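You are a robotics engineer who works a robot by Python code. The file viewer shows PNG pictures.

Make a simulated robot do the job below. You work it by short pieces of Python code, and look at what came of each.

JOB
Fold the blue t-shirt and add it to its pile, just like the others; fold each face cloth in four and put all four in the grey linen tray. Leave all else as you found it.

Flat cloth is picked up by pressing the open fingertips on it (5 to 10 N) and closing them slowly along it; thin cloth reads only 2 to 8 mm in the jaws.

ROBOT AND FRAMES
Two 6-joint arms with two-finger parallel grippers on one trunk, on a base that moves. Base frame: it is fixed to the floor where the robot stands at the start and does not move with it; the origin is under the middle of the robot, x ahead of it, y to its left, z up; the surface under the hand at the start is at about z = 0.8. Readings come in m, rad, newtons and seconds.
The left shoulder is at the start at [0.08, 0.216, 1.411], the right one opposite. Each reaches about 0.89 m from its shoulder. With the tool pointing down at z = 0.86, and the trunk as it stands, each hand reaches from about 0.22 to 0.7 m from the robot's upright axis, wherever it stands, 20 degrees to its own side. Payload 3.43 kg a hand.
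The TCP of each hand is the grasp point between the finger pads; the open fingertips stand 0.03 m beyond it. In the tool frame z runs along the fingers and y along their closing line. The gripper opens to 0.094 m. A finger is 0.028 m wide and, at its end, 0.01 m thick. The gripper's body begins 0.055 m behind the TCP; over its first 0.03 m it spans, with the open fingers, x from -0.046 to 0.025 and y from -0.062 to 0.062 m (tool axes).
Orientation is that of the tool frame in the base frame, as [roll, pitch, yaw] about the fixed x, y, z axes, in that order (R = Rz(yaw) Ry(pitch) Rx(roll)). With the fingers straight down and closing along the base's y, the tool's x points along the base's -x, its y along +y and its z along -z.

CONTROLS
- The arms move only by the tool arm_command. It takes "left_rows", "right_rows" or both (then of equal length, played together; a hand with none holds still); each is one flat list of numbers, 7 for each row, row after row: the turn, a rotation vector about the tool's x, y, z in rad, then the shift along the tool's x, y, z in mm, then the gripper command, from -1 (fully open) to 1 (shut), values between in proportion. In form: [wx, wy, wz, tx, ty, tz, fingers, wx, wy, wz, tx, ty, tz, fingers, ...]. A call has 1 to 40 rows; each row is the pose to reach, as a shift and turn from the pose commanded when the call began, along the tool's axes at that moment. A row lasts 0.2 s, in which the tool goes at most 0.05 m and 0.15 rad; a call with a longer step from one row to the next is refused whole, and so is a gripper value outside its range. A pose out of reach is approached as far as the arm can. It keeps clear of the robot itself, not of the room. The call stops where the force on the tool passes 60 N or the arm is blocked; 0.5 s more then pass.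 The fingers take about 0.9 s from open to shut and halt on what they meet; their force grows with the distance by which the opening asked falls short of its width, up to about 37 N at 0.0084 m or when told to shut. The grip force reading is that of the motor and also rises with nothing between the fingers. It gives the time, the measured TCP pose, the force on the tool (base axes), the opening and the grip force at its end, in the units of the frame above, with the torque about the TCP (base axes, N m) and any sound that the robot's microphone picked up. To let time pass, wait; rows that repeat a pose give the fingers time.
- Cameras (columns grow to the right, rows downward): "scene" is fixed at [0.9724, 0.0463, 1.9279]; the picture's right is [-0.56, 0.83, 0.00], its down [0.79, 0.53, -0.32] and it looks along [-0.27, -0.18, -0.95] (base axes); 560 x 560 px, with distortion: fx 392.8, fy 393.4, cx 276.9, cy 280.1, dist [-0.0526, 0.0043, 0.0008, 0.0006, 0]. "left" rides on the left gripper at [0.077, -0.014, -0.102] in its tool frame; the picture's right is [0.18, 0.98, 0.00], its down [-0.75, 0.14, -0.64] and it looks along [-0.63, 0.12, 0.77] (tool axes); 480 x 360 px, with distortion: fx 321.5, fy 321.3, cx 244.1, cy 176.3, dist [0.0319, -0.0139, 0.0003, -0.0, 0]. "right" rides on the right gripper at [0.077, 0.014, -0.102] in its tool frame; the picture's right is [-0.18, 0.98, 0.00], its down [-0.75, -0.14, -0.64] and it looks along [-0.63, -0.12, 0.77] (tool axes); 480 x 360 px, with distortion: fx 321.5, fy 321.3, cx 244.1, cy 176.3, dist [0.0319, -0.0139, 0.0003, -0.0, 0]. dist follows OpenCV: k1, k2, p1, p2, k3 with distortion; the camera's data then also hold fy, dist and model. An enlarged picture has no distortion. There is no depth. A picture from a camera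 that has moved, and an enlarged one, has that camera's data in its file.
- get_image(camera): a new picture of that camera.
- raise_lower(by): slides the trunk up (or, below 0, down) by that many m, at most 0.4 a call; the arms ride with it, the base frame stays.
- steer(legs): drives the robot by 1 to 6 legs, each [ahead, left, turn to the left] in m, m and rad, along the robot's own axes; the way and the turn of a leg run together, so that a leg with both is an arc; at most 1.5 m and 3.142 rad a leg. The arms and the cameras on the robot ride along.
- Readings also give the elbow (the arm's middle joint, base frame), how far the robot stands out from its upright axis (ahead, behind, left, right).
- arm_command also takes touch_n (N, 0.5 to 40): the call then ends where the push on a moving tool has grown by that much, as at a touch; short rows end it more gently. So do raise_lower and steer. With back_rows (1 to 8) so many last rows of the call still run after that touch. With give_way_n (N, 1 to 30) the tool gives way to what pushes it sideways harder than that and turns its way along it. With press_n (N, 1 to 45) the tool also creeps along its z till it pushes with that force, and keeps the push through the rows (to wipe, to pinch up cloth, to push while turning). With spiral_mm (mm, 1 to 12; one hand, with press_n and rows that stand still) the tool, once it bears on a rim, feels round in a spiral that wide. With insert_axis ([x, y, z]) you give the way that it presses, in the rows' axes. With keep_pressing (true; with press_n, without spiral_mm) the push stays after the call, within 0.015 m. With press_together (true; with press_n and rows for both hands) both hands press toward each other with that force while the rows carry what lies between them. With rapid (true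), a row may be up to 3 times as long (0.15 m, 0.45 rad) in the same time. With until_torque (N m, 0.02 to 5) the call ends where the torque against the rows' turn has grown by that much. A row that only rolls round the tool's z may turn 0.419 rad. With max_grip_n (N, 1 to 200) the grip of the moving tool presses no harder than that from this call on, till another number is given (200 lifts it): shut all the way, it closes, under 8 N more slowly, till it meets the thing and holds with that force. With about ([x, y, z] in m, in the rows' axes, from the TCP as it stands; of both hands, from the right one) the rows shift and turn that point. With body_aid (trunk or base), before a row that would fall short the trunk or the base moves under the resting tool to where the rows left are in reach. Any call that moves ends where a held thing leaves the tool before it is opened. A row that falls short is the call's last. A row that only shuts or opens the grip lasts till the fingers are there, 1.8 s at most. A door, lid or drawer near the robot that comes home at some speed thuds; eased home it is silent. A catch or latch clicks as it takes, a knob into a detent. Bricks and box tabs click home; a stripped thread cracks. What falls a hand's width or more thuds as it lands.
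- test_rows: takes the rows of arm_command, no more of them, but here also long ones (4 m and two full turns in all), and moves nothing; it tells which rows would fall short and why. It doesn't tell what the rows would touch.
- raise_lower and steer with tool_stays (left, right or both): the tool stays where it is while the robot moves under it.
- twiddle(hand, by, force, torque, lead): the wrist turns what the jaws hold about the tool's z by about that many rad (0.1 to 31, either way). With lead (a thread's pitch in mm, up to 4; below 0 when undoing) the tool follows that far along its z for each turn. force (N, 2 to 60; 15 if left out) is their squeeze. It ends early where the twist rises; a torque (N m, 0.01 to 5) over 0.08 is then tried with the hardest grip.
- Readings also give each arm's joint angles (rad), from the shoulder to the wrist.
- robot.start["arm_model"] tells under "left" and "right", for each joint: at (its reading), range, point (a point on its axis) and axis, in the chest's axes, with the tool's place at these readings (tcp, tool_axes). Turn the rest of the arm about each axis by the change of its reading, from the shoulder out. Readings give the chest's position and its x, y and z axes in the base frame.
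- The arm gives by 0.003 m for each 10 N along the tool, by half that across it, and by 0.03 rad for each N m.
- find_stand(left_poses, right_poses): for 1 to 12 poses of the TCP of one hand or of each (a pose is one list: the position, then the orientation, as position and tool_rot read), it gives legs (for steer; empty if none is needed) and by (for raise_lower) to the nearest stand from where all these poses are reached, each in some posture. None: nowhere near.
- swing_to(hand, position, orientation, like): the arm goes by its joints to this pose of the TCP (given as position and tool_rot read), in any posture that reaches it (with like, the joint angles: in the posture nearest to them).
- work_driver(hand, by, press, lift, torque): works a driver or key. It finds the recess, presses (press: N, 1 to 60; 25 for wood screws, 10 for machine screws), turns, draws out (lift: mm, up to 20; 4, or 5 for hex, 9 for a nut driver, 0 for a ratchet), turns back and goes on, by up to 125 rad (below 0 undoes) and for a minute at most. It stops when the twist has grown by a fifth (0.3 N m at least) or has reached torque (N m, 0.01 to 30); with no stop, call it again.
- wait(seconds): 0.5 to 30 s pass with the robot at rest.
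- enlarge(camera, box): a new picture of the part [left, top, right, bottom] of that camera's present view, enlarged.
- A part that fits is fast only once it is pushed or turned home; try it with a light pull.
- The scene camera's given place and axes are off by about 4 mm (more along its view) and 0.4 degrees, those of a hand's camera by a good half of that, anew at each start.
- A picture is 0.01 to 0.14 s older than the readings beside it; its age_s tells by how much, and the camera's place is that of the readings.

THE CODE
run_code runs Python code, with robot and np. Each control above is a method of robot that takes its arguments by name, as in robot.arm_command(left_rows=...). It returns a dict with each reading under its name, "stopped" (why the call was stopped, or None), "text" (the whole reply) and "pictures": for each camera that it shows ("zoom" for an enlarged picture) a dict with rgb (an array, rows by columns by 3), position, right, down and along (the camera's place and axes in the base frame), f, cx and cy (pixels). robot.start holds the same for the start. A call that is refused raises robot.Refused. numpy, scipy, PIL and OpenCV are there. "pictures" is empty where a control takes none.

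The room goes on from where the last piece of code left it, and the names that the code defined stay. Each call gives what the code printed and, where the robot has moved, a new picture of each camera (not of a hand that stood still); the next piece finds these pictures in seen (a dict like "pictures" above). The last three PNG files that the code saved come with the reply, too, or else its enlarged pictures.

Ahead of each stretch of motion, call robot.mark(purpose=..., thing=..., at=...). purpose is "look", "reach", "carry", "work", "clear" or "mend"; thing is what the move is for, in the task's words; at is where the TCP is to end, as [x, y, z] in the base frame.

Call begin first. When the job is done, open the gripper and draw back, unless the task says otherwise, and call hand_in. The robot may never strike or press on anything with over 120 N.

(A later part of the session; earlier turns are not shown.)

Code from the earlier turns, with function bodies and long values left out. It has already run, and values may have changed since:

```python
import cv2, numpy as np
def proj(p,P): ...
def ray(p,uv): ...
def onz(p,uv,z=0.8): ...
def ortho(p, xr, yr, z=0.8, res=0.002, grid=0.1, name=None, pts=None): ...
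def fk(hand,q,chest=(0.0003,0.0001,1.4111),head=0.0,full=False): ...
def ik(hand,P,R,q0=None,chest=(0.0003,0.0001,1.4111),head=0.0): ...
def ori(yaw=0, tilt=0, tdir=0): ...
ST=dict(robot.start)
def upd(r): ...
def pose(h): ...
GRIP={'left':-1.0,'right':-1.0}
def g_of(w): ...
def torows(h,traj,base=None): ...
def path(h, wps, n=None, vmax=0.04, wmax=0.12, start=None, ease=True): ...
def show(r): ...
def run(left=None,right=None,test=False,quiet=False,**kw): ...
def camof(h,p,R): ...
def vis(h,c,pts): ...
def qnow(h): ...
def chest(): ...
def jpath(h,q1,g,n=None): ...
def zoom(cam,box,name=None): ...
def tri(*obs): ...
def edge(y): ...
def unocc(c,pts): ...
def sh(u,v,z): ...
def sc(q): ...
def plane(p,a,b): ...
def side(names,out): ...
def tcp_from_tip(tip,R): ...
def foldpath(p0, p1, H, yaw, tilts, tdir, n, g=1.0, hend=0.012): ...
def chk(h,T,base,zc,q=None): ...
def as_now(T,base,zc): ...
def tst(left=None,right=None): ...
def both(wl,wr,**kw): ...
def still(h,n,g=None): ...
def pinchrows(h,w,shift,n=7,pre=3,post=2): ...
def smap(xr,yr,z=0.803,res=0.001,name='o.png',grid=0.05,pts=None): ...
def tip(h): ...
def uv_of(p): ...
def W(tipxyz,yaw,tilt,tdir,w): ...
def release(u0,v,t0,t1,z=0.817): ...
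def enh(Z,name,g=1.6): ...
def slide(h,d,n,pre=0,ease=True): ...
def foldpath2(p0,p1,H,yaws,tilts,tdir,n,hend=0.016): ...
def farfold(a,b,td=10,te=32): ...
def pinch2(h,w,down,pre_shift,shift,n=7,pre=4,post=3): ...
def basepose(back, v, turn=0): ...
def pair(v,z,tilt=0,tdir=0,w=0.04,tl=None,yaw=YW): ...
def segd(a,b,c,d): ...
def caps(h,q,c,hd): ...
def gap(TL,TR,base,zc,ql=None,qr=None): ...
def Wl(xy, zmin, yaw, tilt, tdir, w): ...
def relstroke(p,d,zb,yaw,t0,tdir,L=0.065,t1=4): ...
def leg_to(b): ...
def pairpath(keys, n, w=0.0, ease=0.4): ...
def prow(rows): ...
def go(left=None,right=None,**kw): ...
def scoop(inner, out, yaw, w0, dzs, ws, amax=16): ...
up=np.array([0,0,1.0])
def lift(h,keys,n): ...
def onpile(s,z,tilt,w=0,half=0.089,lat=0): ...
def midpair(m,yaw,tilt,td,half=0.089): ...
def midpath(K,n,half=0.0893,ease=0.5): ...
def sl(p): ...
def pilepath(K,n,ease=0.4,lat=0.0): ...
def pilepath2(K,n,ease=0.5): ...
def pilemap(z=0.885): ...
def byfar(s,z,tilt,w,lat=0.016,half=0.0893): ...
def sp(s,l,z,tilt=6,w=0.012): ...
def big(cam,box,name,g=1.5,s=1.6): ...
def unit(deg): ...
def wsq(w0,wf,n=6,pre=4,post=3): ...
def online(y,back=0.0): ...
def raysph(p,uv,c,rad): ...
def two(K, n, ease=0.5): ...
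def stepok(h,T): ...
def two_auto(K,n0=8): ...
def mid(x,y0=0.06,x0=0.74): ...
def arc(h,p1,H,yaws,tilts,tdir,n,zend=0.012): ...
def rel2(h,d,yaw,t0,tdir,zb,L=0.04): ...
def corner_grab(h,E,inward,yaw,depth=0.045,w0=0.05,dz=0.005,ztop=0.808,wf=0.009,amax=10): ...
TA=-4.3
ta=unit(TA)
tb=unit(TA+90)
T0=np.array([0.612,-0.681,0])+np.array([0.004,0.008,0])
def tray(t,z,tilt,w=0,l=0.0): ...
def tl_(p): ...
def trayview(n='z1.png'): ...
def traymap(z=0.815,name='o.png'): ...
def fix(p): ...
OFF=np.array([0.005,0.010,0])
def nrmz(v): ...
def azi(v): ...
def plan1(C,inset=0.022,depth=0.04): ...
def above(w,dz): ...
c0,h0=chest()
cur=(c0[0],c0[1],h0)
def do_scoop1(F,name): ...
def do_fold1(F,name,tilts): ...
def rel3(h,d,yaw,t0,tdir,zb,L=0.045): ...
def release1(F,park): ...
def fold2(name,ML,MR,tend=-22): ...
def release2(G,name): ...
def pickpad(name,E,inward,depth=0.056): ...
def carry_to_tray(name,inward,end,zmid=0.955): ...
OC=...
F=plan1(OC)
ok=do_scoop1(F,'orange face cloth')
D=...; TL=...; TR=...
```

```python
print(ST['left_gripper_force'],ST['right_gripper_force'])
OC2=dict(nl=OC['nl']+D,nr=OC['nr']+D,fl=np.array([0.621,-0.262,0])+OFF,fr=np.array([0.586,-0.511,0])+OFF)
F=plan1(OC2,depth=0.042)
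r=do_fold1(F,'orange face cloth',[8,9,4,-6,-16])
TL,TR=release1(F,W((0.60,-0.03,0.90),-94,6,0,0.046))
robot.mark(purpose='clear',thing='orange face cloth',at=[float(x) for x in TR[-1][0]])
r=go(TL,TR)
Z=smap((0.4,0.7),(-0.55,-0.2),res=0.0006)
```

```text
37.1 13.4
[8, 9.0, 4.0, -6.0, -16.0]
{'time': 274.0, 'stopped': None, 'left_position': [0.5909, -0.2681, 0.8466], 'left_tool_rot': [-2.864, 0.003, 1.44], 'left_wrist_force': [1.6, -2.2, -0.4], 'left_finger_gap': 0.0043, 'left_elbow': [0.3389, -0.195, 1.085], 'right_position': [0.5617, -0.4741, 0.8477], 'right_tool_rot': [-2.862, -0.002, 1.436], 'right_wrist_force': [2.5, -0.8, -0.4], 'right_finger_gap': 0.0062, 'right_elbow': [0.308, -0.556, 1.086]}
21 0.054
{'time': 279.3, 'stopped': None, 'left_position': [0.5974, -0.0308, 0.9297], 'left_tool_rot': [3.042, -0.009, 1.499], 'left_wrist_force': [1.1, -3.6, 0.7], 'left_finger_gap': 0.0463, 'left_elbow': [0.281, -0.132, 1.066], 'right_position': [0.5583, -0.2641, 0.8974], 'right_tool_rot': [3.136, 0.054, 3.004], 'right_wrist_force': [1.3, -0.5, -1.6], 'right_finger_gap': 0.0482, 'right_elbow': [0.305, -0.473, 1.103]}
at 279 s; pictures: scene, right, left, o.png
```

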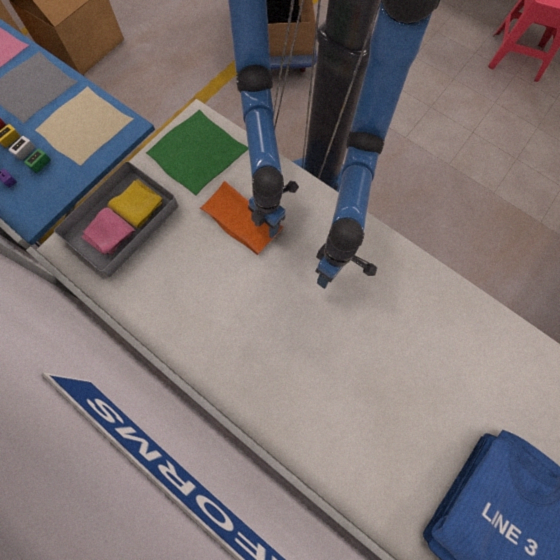

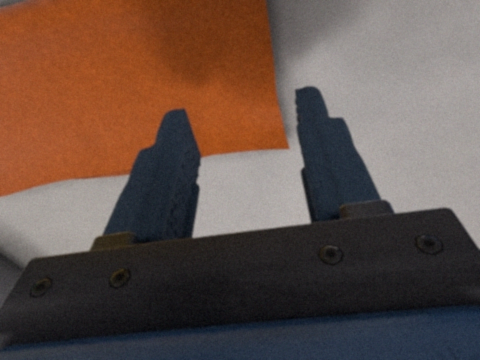

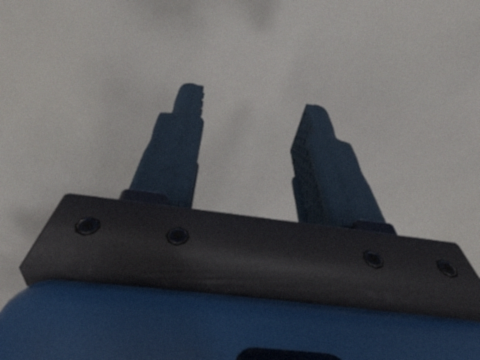

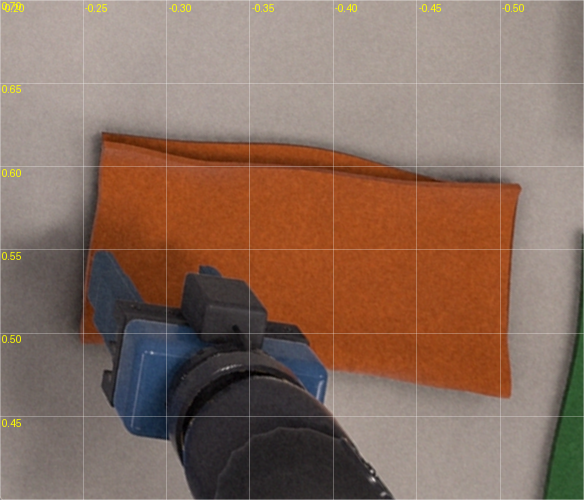

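```python
ML=np.array([0.557,-0.2555,0])+OFF; MR=np.array([0.5245,-0.506,0])+OFF; d=nrmz(MR-ML)
G=fold2('orange face cloth',ML,MR-0.005*d)
if G:
    G['MR']=MR; r=release2(G,'orange face cloth')
Z=smap((0.4,0.7),(-0.6,-0.3),z=0.81,res=0.0006); big('right',[80,0,440,270],'z2.png',1.5,1.5);
```

```text
gap 0.0084 30.8 [ 0.55802655 -0.28376751  0.80495608]
{'time': 286.3, 'stopped': None, 'left_position': [0.5974, -0.0306, 0.9304], 'left_tool_rot': [3.04, -0.009, 1.499], 'left_wrist_force': [0.3, -1.1, -2.3], 'left_finger_gap': 0.0463, 'left_elbow': [0.281, -0.132, 1.066], 'right_position': [0.5339, -0.4593, 0.8486], 'right_tool_rot': [2.759, 0.005, 3.016], 'right_wrist_force': [2.0, -1.1, 0.3], 'right_finger_gap': 0.0074, 'right_elbow': [0.208, -0.584, 1.058]}
{'time': 288.6, 'stopped': None, 'left_position': [0.5975, -0.0306, 0.9303], 'left_tool_rot': [3.042, -0.009, 1.499], 'left_wrist_force': [0.3, -1.0, -2.3], 'left_finger_gap': 0.0463, 'left_elbow': [0.281, -0.132, 1.066], 'right_position': [0.5311, -0.4806, 0.8877], 'right_tool_rot': [3.004, -0.002, 3.007], 'right_wrist_force': [1.3, -0.8, 0.3], 'right_finger_gap': 0.0554, 'right_elbow': [0.217, -0.579, 1.059]}
at 289 s; pictures: scene, right, o.png, z2.png
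```

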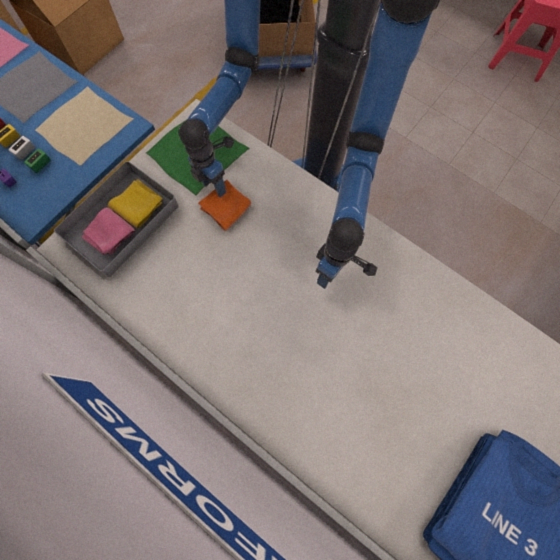

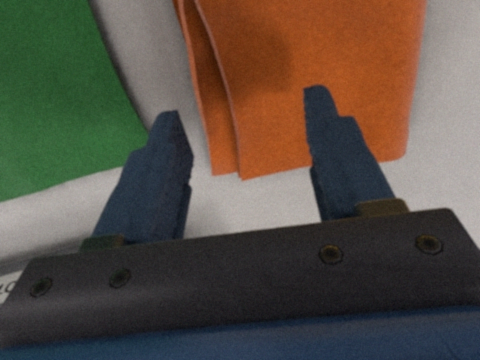

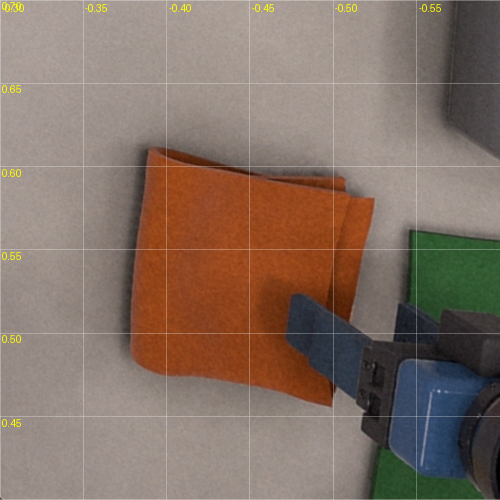

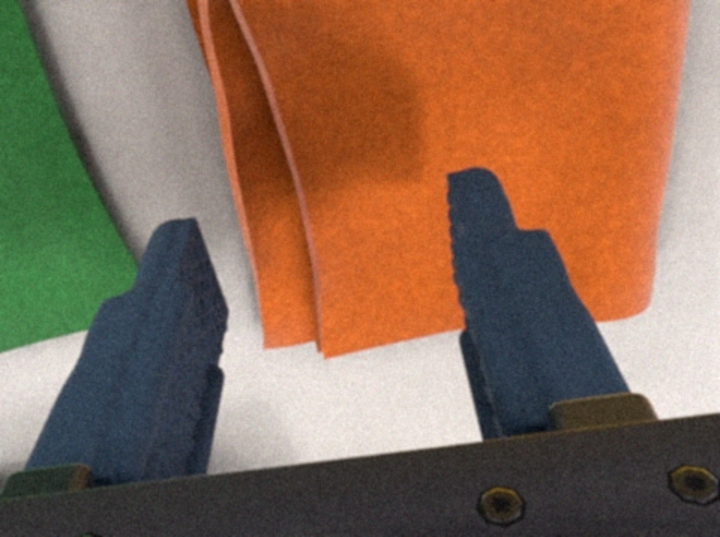

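```python
RR=seen['right']; c1=onz(RR,(212,175),0.811); c2=onz(RR,(177,1),0.811); dd=nrmz(c2-c1); E=c1+0.062*dd; E[2]=0; print(E,azi(dd))
r=pickpad('folded orange face cloth',E,unit(82),depth=0.055)
if r['right_finger_gap']>0.0105:
    r=carry_to_tray('folded orange face cloth',unit(82),tray(0.135,0.962,32))
trayview(); big('right',[60,0,420,270],'z2.png',1.5,1.3);
```

```text
[ 0.52804196 -0.49889911  0.        ] 166.8987865767306
gap 0.0119 36.1 [ 0.53482932 -0.45217906  0.8096002 ]
{'time': 296.3, 'stopped': None, 'left_position': [0.5973, -0.0308, 0.9301], 'left_tool_rot': [3.042, -0.009, 1.499], 'left_wrist_force': [1.2, -1.6, -0.5], 'left_finger_gap': 0.0463, 'left_elbow': [0.281, -0.132, 1.066], 'right_position': [0.7352, -0.6815, 0.983], 'right_tool_rot': [2.585, 0.002, 1.501], 'right_wrist_force': [0.3, 0.6, -2.1], 'right_finger_gap': 0.0111, 'right_elbow': [0.319, -0.617, 1.09]}
at 297 s; pictures: scene, right, z1.png, z2.png
```

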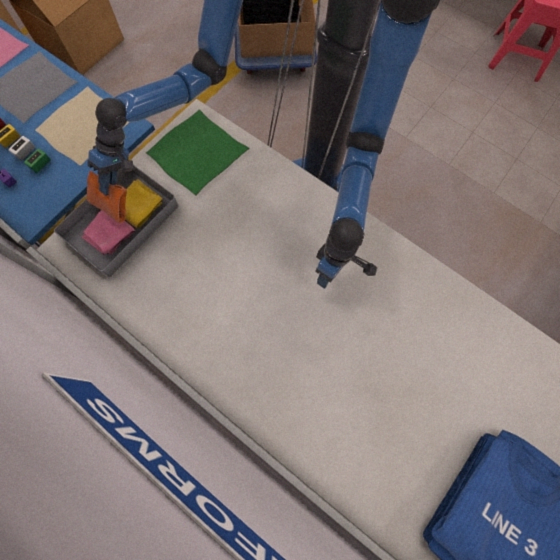

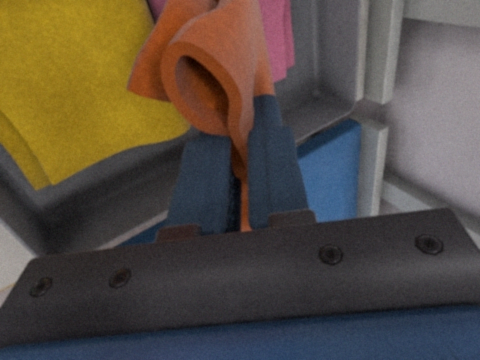

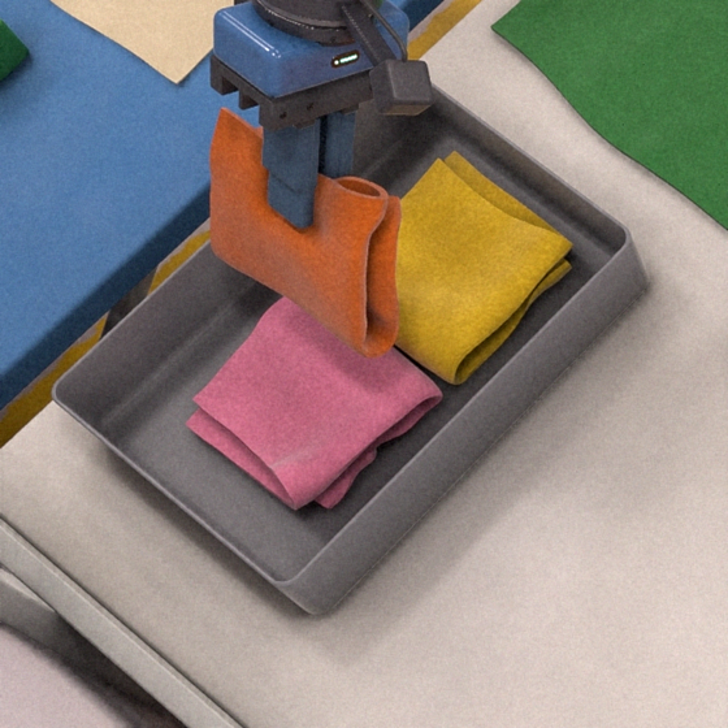

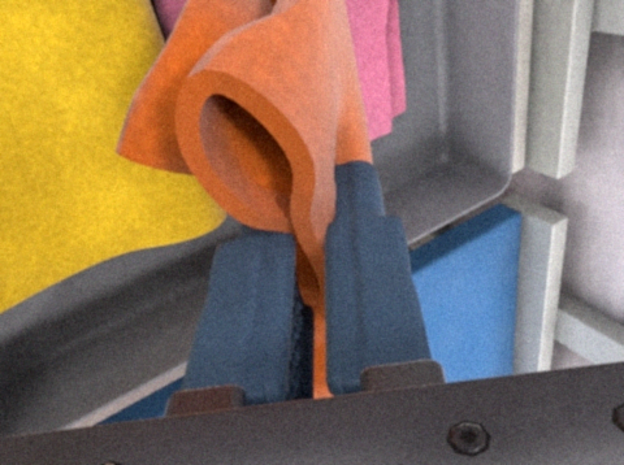

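```python
TR=path('right',[tray(0.13,0.915,34),tray(0.097,0.89,24),tray(0.077,0.863,12),tray(0.07,0.841,4)],vmax=0.022,wmax=0.09)
TR+=[tray(0.068,0.841,3,0.024),tray(0.065,0.842,2,0.038),tray(0.065,0.844,2,0.042),tray(0.066,0.862,2,0.042),tray(0.067,0.89,3,0.042),tray(0.064,0.912,5,0.044),tray(0.05,0.925,7,0.046)]
robot.mark(purpose='carry',thing='folded orange face cloth',at=[float(x) for x in tray(0.07,0.841,4)[0]])
r=go(None,TR)
trayview(); big('right',[100,0,460,270],'z2.png',1.5,1.3); smap((0.22,0.62),(-0.85,-0.48),res=0.0006);
```

```text
{'time': 301.0, 'stopped': None, 'left_position': [0.5978, -0.0307, 0.9299], 'left_tool_rot': [3.042, -0.009, 1.499], 'left_wrist_force': [2.7, -2.2, -1.3], 'left_finger_gap': 0.0463, 'left_elbow': [0.281, -0.132, 1.066], 'right_position': [0.6621, -0.6751, 0.9548], 'right_tool_rot': [3.018, -0.002, 1.492], 'right_wrist_force': [1.5, 0.5, -1.2], 'right_finger_gap': 0.0456, 'right_elbow': [0.328, -0.618, 1.094]}
at 301 s; pictures: scene, right, z1.png, z2.png, o.png
```

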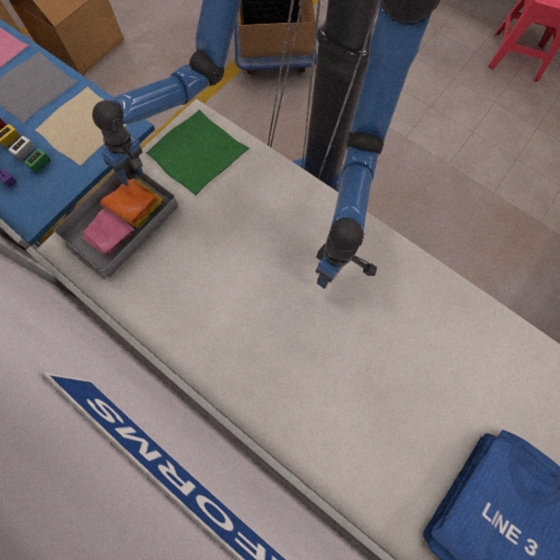

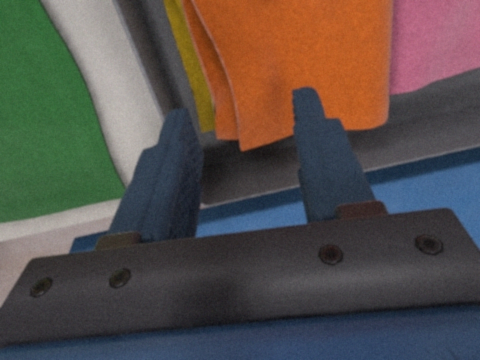

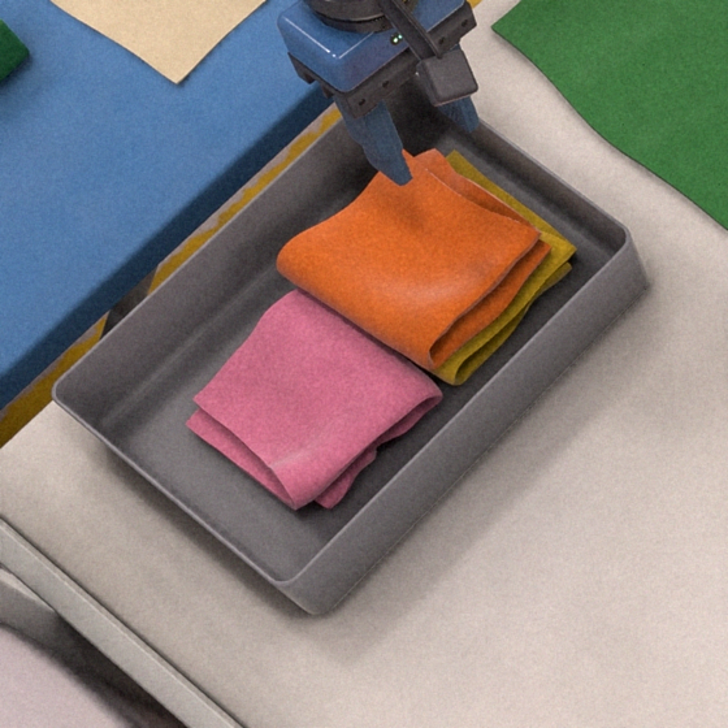

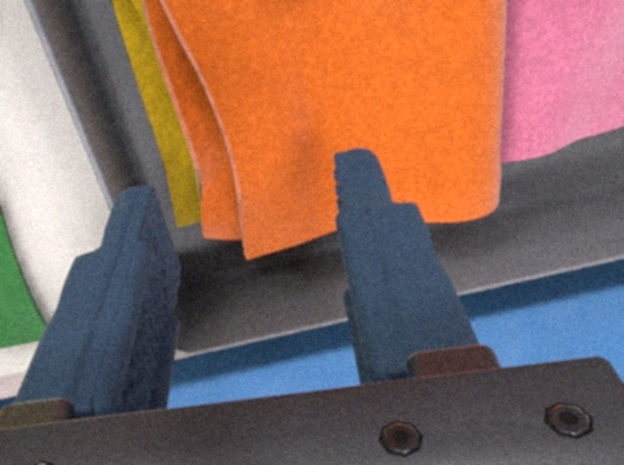

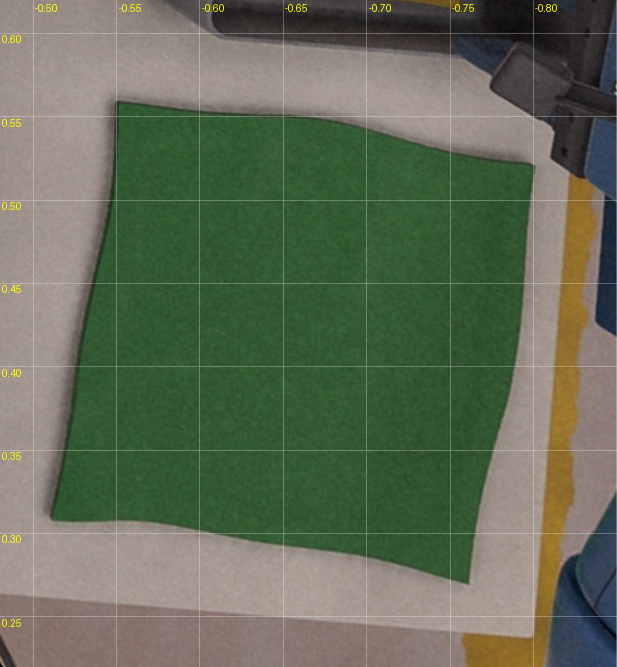

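```python
g0=W((0.435,-0.552,0.811),-99,0,0,0.094)
TR=path('right',[W((0.53,-0.60,0.91),-97,4,0,0.07),above(g0,0.035),g0],vmax=0.038)
print([tuple(np.round(t[0]+0.03*t[1][:,2],3)) for t in TR[:5]])
robot.mark(purpose='reach',thing='green face cloth',at=[float(x) for x in g0[0]])
go(None,TR,quiet=True)
DG=np.array([0.04,0.285,0])
TR=slide('right',DG,12,pre=5); print(gap([pose('left')+(0,)]*len(TR),TR,cur,c0[2]).min())
robot.mark(purpose='work',thing='green face cloth',at=[float(x) for x in TR[-1][0]])
r=go(None,TR,press_n=6)
smap((0.27,0.65),(-0.55,-0.17),res=0.0006);
```

```text
[(np.float64(0.646), np.float64(-0.664), np.float64(0.925)), (np.float64(0.624), np.float64(-0.651), np.float64(0.923)), (np.float64(0.599), np.float64(-0.638), np.float64(0.921)), (np.float64(0.572), np.float64(-0.623), np.float64(0.918)), (np.float64(0.543), np.float64(-0.607), np.float64(0.913))]
0.106
{'time': 307.5, 'stopped': None, 'left_position': [0.597, -0.0307, 0.9303], 'left_tool_rot': [3.04, -0.009, 1.499], 'left_wrist_force': [2.2, -3.4, -0.6], 'left_finger_gap': 0.0463, 'left_elbow': [0.281, -0.132, 1.066], 'right_position': [0.4747, -0.2671, 0.8336], 'right_tool_rot': [3.142, 0.002, 1.415], 'right_wrist_force': [-0.1, -3.4, 5.4], 'right_finger_gap': 0.0917, 'right_elbow': [0.257, -0.497, 1.079]}
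at 308 s; pictures: scene, right, o.png
```

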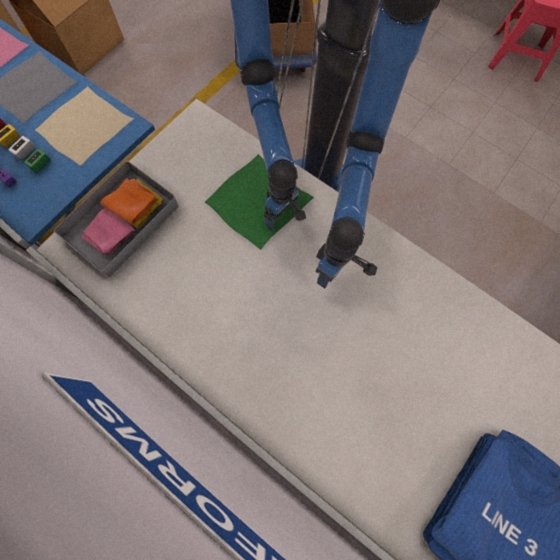

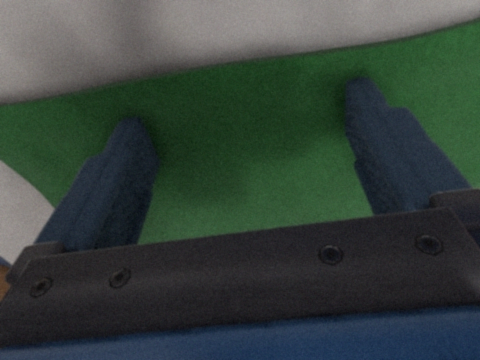

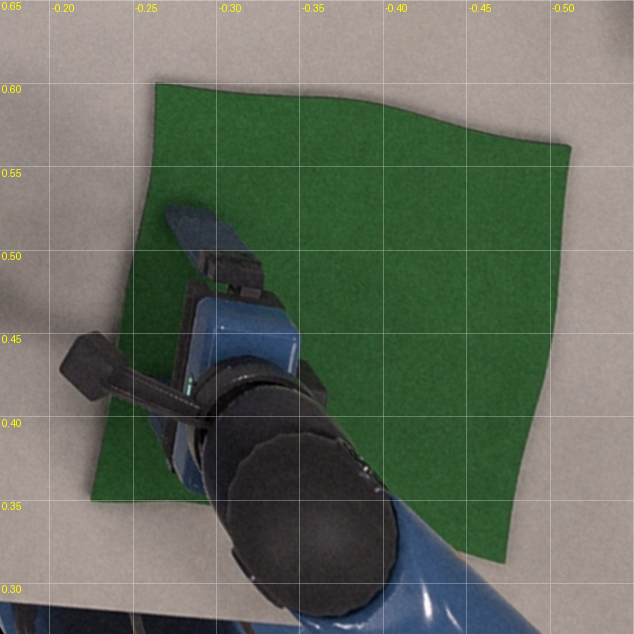

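```python
GC=dict(nl=np.array([0.35,-0.225,0])+OFF,nr=np.array([0.312,-0.474,0])+OFF,fl=np.array([0.60,-0.263,0])+OFF,fr=np.array([0.562,-0.513,0])+OFF)
F=plan1(GC); p=tip('right')
TR=path('right',[W(p+0.025*up,-99,0,0,0.09),W((0.40,-0.38,0.852),-99,2,0,0.055),above(F['SR'][0],0.035),above(F['SR'][0],0.012)],n=13)
TL=path('left',[W((0.47,-0.12,0.885),-96,5,0,0.046),above(F['SL'][0],0.04),above(F['SL'][0],0.012)],n=13)
g=gap(TL,TR,cur,c0[2]).min(); print(g,stepok('left',TL),stepok('right',TR)); assert g>0.02
robot.mark(purpose='reach',thing='green face cloth',at=[float(x) for x in F['SL'][0][0]])
go(TL,TR,quiet=True)
if do_scoop1(F,'green face cloth'):
    F['tl']-=0.001*F['e1']; F['tr']-=0.001*F['e1']
    r=do_fold1(F,'green face cloth',[8,9,4,-6,-16])
    TL,TR=release1(F,W((0.58,-0.04,0.90),-94,6,0,0.07))
    robot.mark(purpose='clear',thing='green face cloth',at=[float(x) for x in TR[-1][0]])
    r=go(TL,TR)
Z=smap((0.38,0.68),(-0.55,-0.2),res=0.0006)
```

```text
0.054 True True
gaps 0.0073 0.0062 17.3 20.2 [ 0.38656155 -0.24268676  0.80360046] [ 0.35587892 -0.44711636  0.80181312]
[8, 9.0, 4.0, -6.0, -16.0]
{'time': 316.9, 'stopped': None, 'left_position': [0.5698, -0.2691, 0.8451], 'left_tool_rot': [-2.861, -0.004, 1.419], 'left_wrist_force': [-0.3, -3.1, -0.8], 'left_finger_gap': 0.0043, 'left_elbow': [0.32, -0.193, 1.078], 'right_position': [0.5388, -0.4763, 0.8443], 'right_tool_rot': [-2.862, 0.005, 1.419], 'right_wrist_force': [1.7, 0.7, -0.9], 'right_finger_gap': 0.0055, 'right_elbow': [0.287, -0.56, 1.077]}
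21 0.056
{'time': 321.5, 'stopped': None, 'left_position': [0.5784, -0.0392, 0.9285], 'left_tool_rot': [3.042, -0.002, 1.501], 'left_wrist_force': [1.9, -3.2, -1.1], 'left_finger_gap': 0.0701, 'left_elbow': [0.2629, -0.139, 1.062], 'right_position': [0.5387, -0.2627, 0.898], 'right_tool_rot': [-3.142, 0.051, 2.986], 'right_wrist_force': [2.1, 0.3, -1.6], 'right_finger_gap': 0.0484, 'right_elbow': [0.292, -0.477, 1.097]}
at 321 s; pictures: scene, right, left, o.png
```

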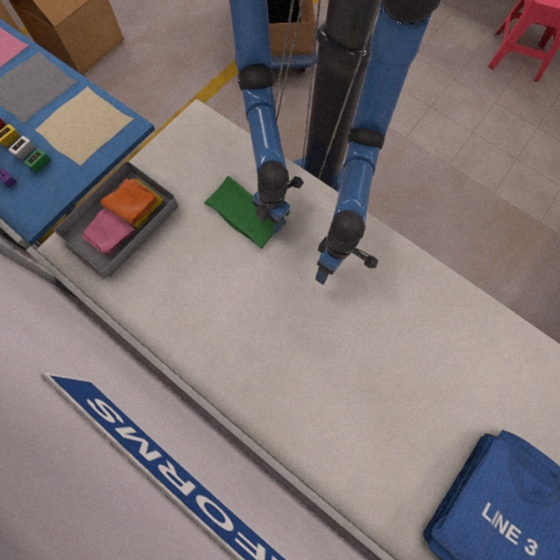

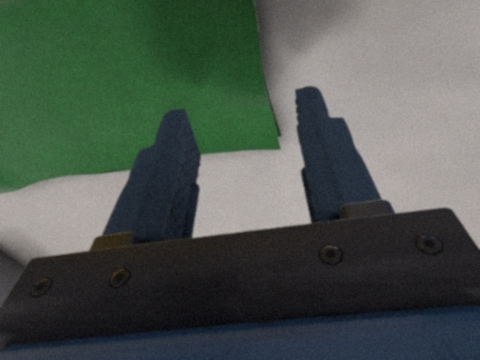

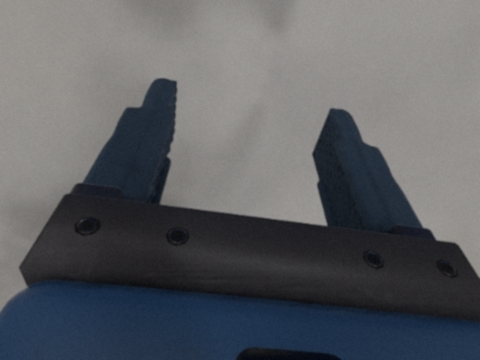

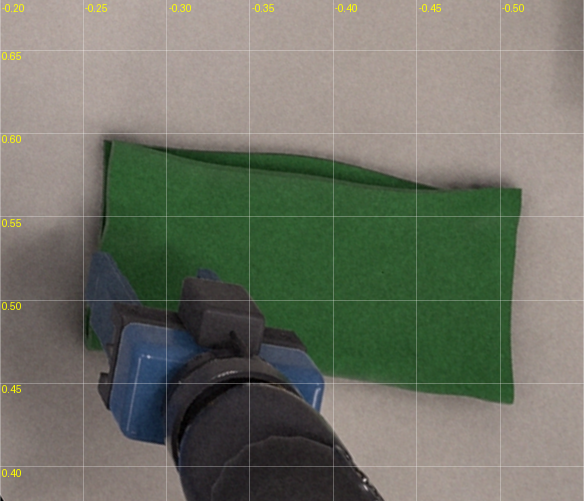

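```python
ML=np.array([0.533,-0.257,0])+OFF; MR=np.array([0.5025,-0.507,0])+OFF; d=nrmz(MR-ML)
G=fold2('green face cloth',ML,MR-0.006*d+0.002*unit(-7))
if G:
    G['MR']=MR; r=release2(G,'green face cloth')
Z=smap((0.38,0.68),(-0.6,-0.3),z=0.81,res=0.0006); big('right',[80,0,440,270],'z2.png',1.5,1.5);
```

```text
gap 0.0076 31.5 [ 0.53454002 -0.2851323   0.80624585]
{'time': 328.5, 'stopped': None, 'left_position': [0.5782, -0.0399, 0.9288], 'left_tool_rot': [3.042, -0.002, 1.501], 'left_wrist_force': [-0.2, -1.5, -1.4], 'left_finger_gap': 0.0701, 'left_elbow': [0.2629, -0.139, 1.062], 'right_position': [0.5118, -0.4592, 0.8476], 'right_tool_rot': [2.758, 0.002, 3.026], 'right_wrist_force': [1.0, -0.3, -1.2], 'right_finger_gap': 0.007, 'right_elbow': [0.188, -0.587, 1.057]}
{'time': 331.1, 'stopped': None, 'left_position': [0.5782, -0.0397, 0.9286], 'left_tool_rot': [3.042, -0.002, 1.501], 'left_wrist_force': [-0.2, -1.5, -1.4], 'left_finger_gap': 0.0701, 'left_elbow': [0.2629, -0.139, 1.062], 'right_position': [0.5105, -0.481, 0.8879], 'right_tool_rot': [3.002, -0.004, 3.026], 'right_wrist_force': [1.6, 0.5, -1.2], 'right_finger_gap': 0.0549, 'right_elbow': [0.199, -0.583, 1.057]}
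at 331 s; pictures: scene, right, o.png, z2.png
```

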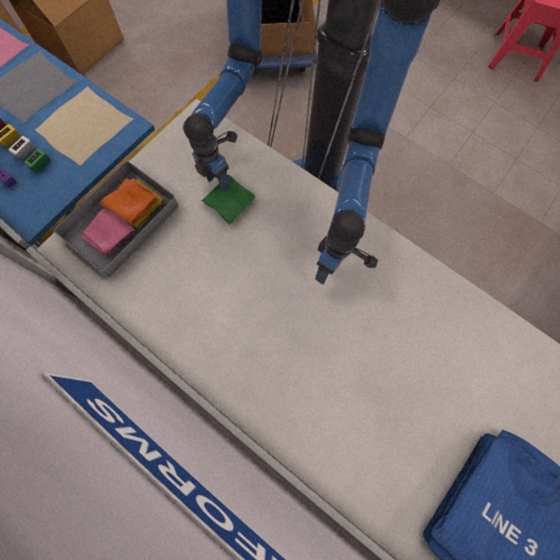

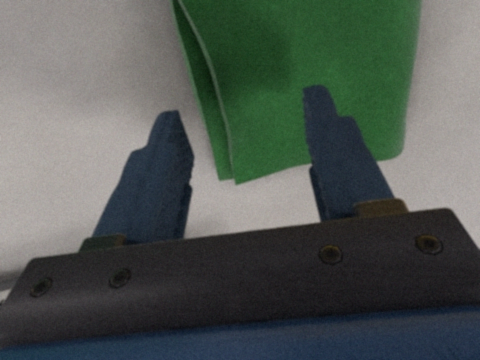

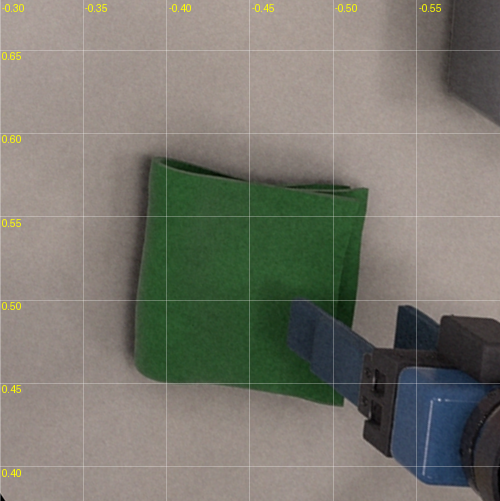

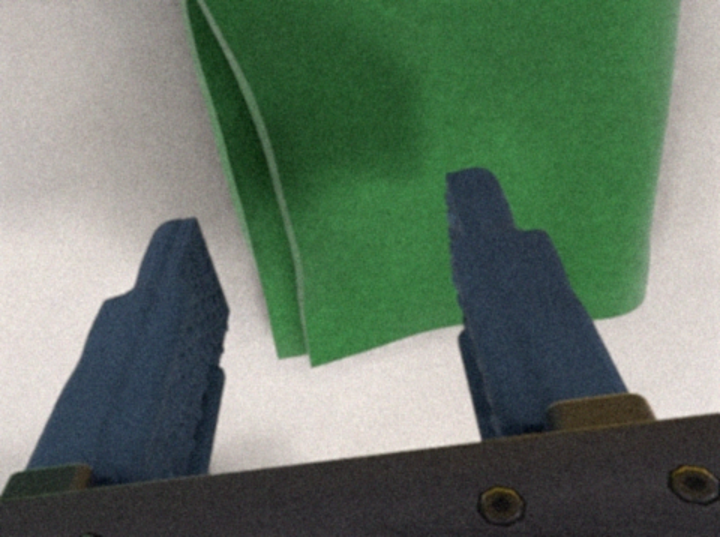

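```python
print(pose('right')); print(pose('left')); print(chest())
from PIL import Image
Image.fromarray(robot.get_image(camera='scene')['pictures']['scene']['rgb']).resize((1120,1120),Image.LANCZOS).save('s.png')
RRn=robot.get_image(camera='right')['pictures']['right']
Image.fromarray(RRn['rgb']).resize((960,720),Image.LANCZOS).save('r.png')
```

```text
(array([ 0.5105, -0.481 ,  0.8879]), array([[-0.99331866,  0.11476635,  0.01211309],
       [ 0.11533448,  0.98360008,  0.13866806],
       [ 0.00399999,  0.13913863, -0.99026483]]))
(array([ 0.5782, -0.0397,  0.9286]), array([[ 0.06973953,  0.99260817,  0.0993248 ],
       [ 0.99756323, -0.06959247, -0.00494884],
       [ 0.002     ,  0.0994279 , -0.99504276]]))
(array([ 0.1053, -0.3687,  1.4201]), -0.07617365842913)
at 331 s; pictures: s.png, r.png
```

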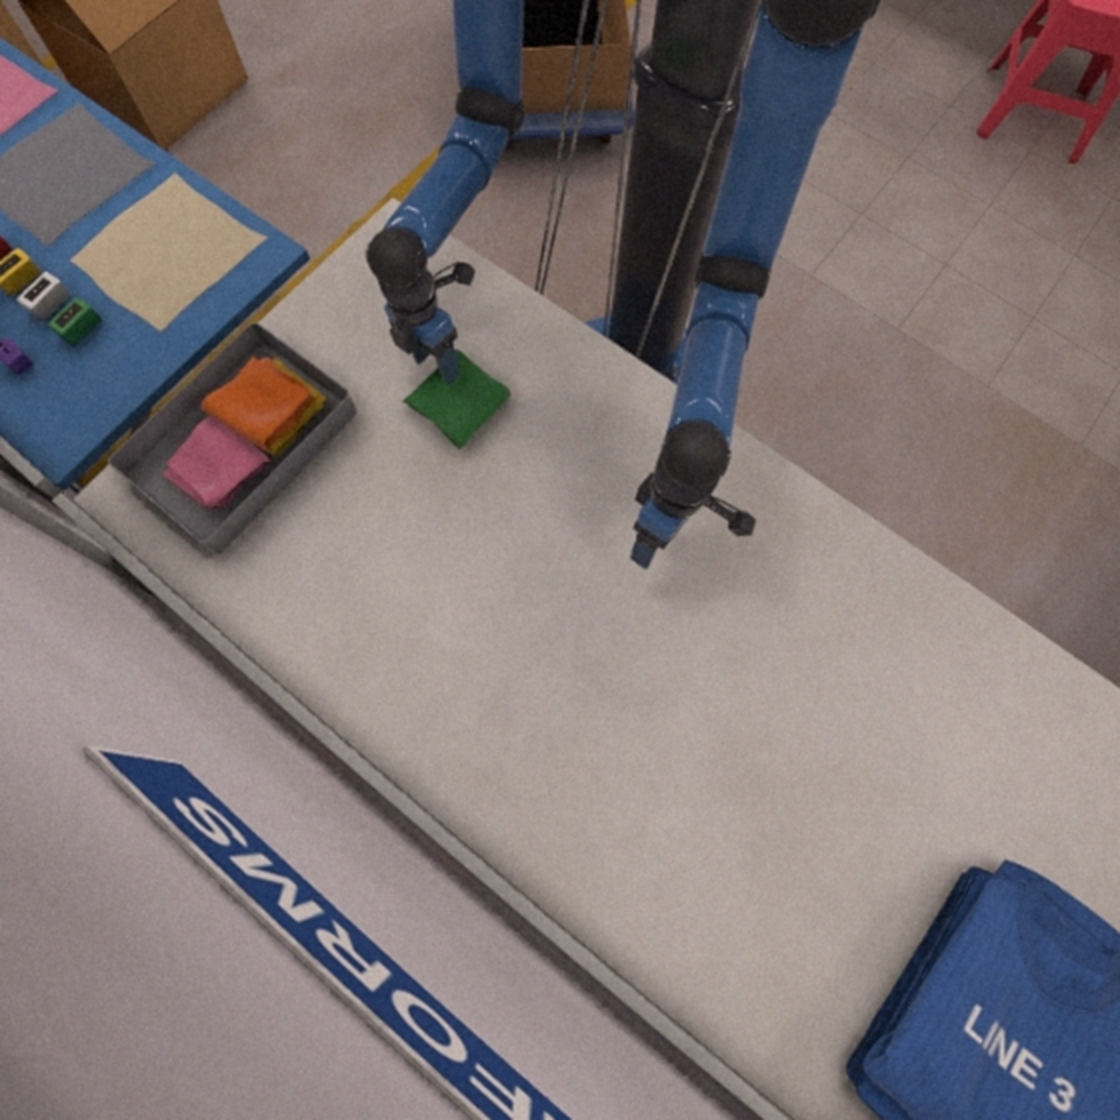

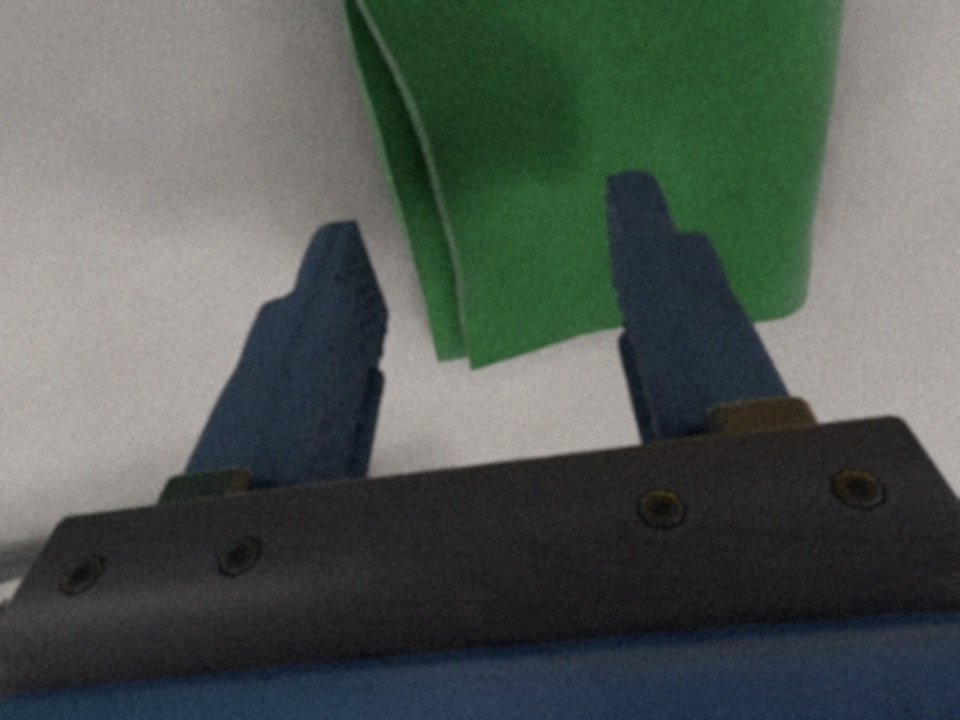

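```python
RR=RRn
c1=onz(RR,(218,180),0.811); c2=onz(RR,(173,1),0.811); dd=nrmz(c2-c1); E=c1+0.062*dd; E[2]=0
print(c1,c2,dd,azi(dd),E)
for px in [(403,155),(420,10),(236,183)]: print(onz(RR,px,0.815))
print(T0,ta,tb,TA)
trayview()
```

```text
[ 0.5740412  -0.50979058  0.811     ] [ 0.4607667  -0.49119805  0.811     ] [-0.98679575  0.16196959  0.        ] 170.67876321502524 [ 0.51285987 -0.49974846  0.        ]
[ 0.60291865 -0.37832285  0.815     ]
[ 0.50571537 -0.37072074  0.815     ]
[ 0.57863442 -0.49817353  0.815     ]
[ 0.616 -0.673  0.   ] [ 0.99718513 -0.07497873  0.        ] [0.07497873 0.99718513 0.        ] -4.3
at 331 s; pictures: z1.png
```

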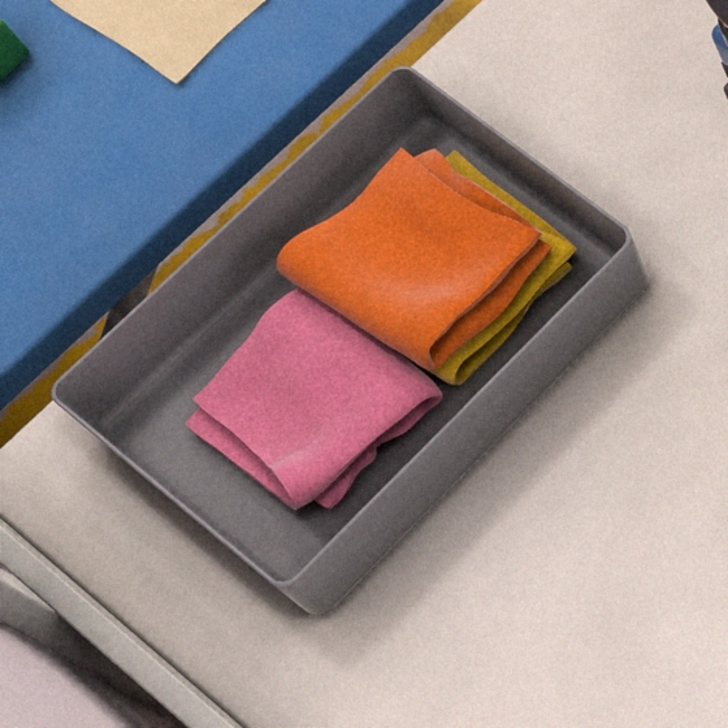

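```python
r=pickpad('folded green face cloth',E,unit(82),depth=0.055)
```

```text
gap 0.0126 35.1 [ 0.51956847 -0.45291393  0.80899298]
at 335 s; pictures: scene, right
```

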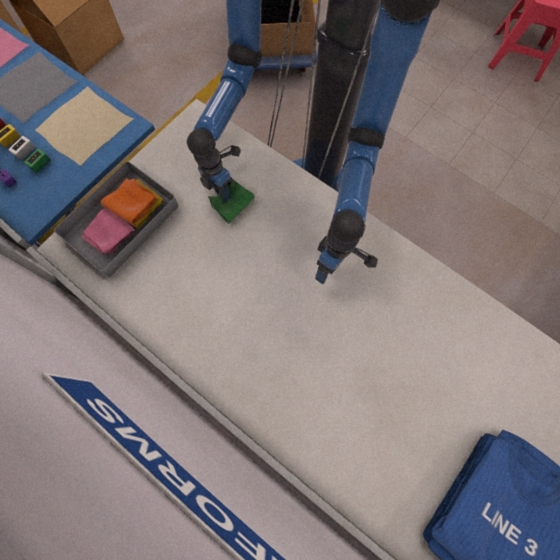

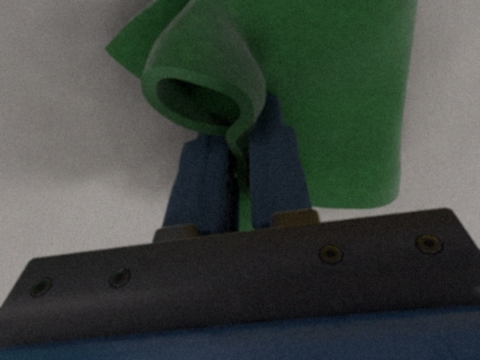

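```python
big('scene',[190,160,270,240],'z1.png',1.3,1.3)
Image.fromarray(np.clip(seen['right']['rgb'].astype(float)*2.0,0,255).astype('uint8')).resize((960,720),Image.LANCZOS).save('r.png')
def carry_path(inward,end,zmid=0.955):
    p=tip('right'); y0=azi(inward)-90; e=end[0]+0.03*end[1][:,2]
    return path('right',[W(p+0.012*inward+0.05*up,y0-3,14,y0+75,0),W(p+0.25*(e-p)*[1,1,0]+0.115*up,y0-30,20,30,0),end],wmax=0.125)
for t,z,tl in [(0.23,1.03,38),(0.26,1.03,40),(0.27,1.0,38),(0.27,0.995,34)]:
    T=carry_path(unit(82),tray(t,z,tl)); print(t,z,tl,len(T),tst(None,T))
```

```text
0.23 1.03 38 17 every row is in reach
0.26 1.03 40 17 every row is in reach
0.27 1.0 38 17 every row is in reach
0.27 0.995 34 17 every row is in reach
at 335 s; pictures: scene, z1.png, r.png
```

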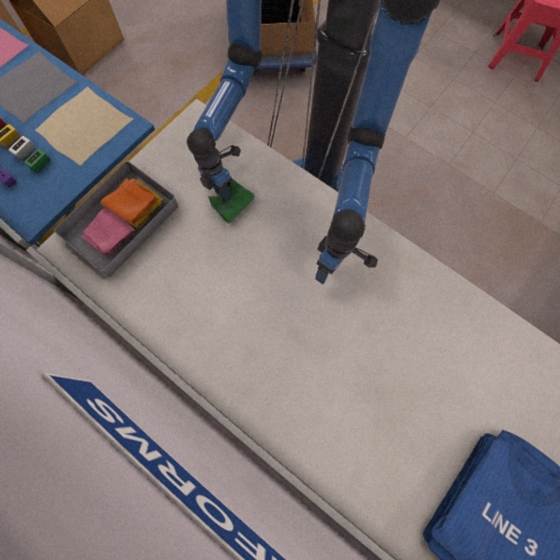

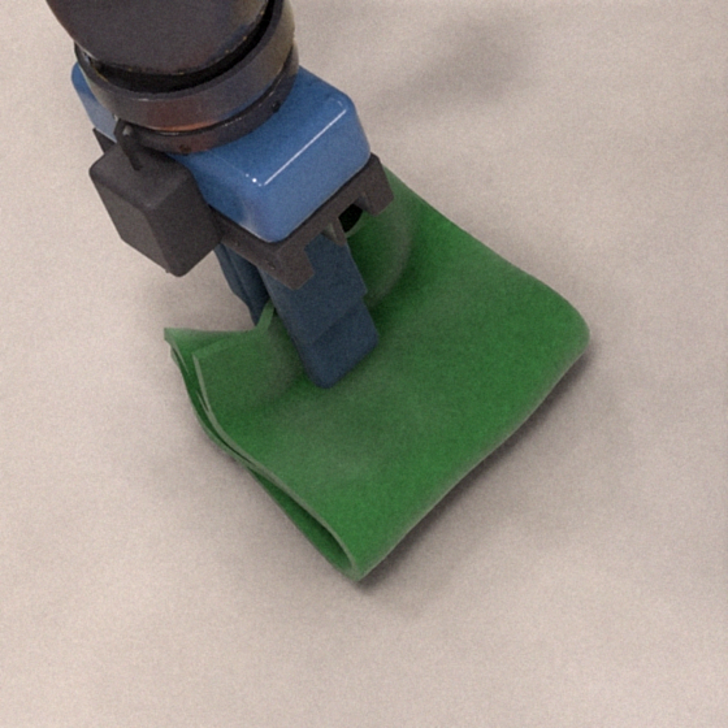

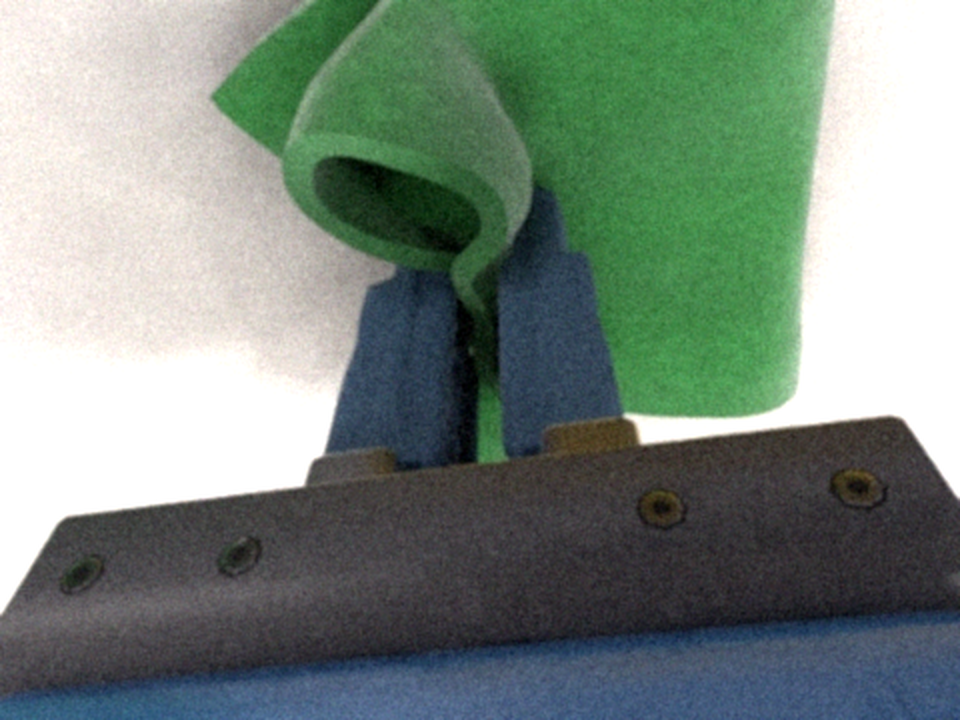

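```python
end=tray(0.272,1.03,38)
TR=carry_path(unit(82),end)
pl,Rl=pose('left'); tlp=tip('left'); print(tlp, GRIP)
TL=path('left',[W(np.array([0.55,-0.04,1.02]),-94,25,-4,0.094)],n=len(TR))
print(tst(TL,TR)); print(gap(TL,TR,cur,1.42))
print(np.round(TL[0][1],2),np.round(TL[-1][1],2))
# laying path feasibility with the trunk lowered
st=(end[0]-0.08*up,end[1],end[2])
LP=path('right',[tray(0.272,0.915,34),tray(0.241,0.89,26),tray(0.222,0.863,19),tray(0.215,0.841,16)],vmax=0.022,wmax=0.09,start=st)
print(cur)
q=qnow('right')
c=np.array([cur[0],cur[1],1.42])
for p,R,g in TR: q,e=ik('right',p,R,q,c,cur[2])
for zc in (1.34,1.32): print(zc,chk('right',LP,cur,zc,q))
```

```text
[ 0.58073929 -0.04025264  0.89925474] {'left': np.float64(-0.4893617021276597), 'right': 1.0}
every row is in reach
[0.285 0.274 0.271 0.278 0.297 0.32  0.321 0.321 0.321 0.321 0.321 0.321
 0.321 0.321 0.321 0.321 0.321]
[[ 0.07  0.99  0.12]
 [ 1.   -0.07 -0.01]
 [ 0.    0.12 -0.99]] [[ 0.07  0.9   0.42]
 [ 1.   -0.06 -0.03]
 [ 0.    0.42 -0.91]]
(np.float64(0.1052), np.float64(-0.3688), -0.07617365842913)
1.34 {'err': np.float64(0.0), 'elbow_z': np.float64(1.095), 'qmin': array([ 0.08,  0.73,  0.71,  0.02, -1.28,  1.48]), 'qmax': array([ 0.08,  0.82,  1.05,  0.05, -1.13,  1.48])}
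1.32 {'err': np.float64(0.0), 'elbow_z': np.float64(1.077), 'qmin': array([ 0.08,  0.74,  0.8 ,  0.02, -1.35,  1.48]), 'qmax': array([ 0.08,  0.8 ,  1.1 ,  0.05, -1.19,  1.49])}
at 335 s; pictures: scene
```

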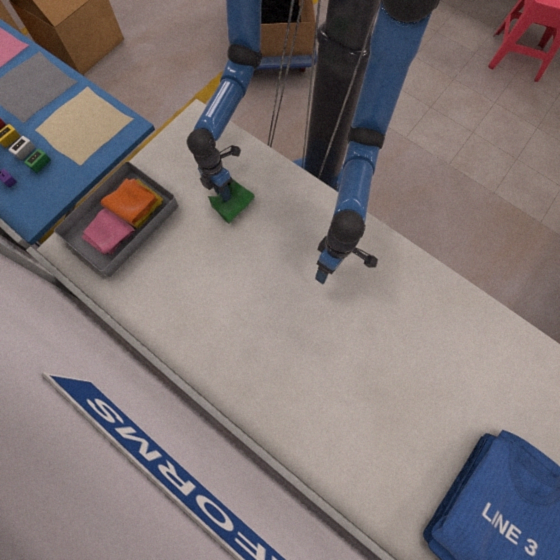

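```python
robot.mark(purpose='carry',thing='folded green face cloth',at=[float(x) for x in (end[0]-0.08*up)])
r=go(TL,TR)
if r['stopped'] is None and r['right_finger_gap']>0.007:
    r=upd(robot.raise_lower(by=-0.08)); show(r)
print(chest(), tl_(tip('right')))
trayview()
Image.fromarray(robot.get_image(camera='right')['pictures']['right']['rgb']).resize((960,720),Image.LANCZOS).save('r.png')
```

```text
{'time': 339.2, 'stopped': None, 'left_position': [0.5377, -0.0392, 1.0469], 'left_tool_rot': [2.707, -0.002, 1.504], 'left_wrist_force': [0.5, -0.8, -0.4], 'left_finger_gap': 0.0939, 'left_elbow': [0.214, -0.154, 1.056], 'right_position': [0.8692, -0.6897, 1.0504], 'right_tool_rot': [2.484, 0.01, 1.503], 'right_wrist_force': [0.2, 1.3, -2.6], 'right_finger_gap': 0.0113, 'right_elbow': [0.431, -0.631, 1.171]}
{'time': 340.8, 'stopped': None, 'left_position': [0.5381, -0.0391, 0.967], 'left_tool_rot': [2.707, -0.002, 1.503], 'left_wrist_force': [1.7, -1.3, -1.7], 'left_finger_gap': 0.0939, 'left_elbow': [0.214, -0.153, 0.976], 'right_position': [0.8695, -0.6899, 0.9711], 'right_tool_rot': [2.48, 0.007, 1.497], 'right_wrist_force': [0.5, 2.1, -3.2], 'right_finger_gap': 0.0113, 'right_elbow': [0.43, -0.631, 1.09]}
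(array([ 0.1056, -0.3687,  1.3401]), -0.07617365842913) [0.2725 0.002  0.9474]
at 341 s; pictures: scene, right, left, z1.png, r.png
```

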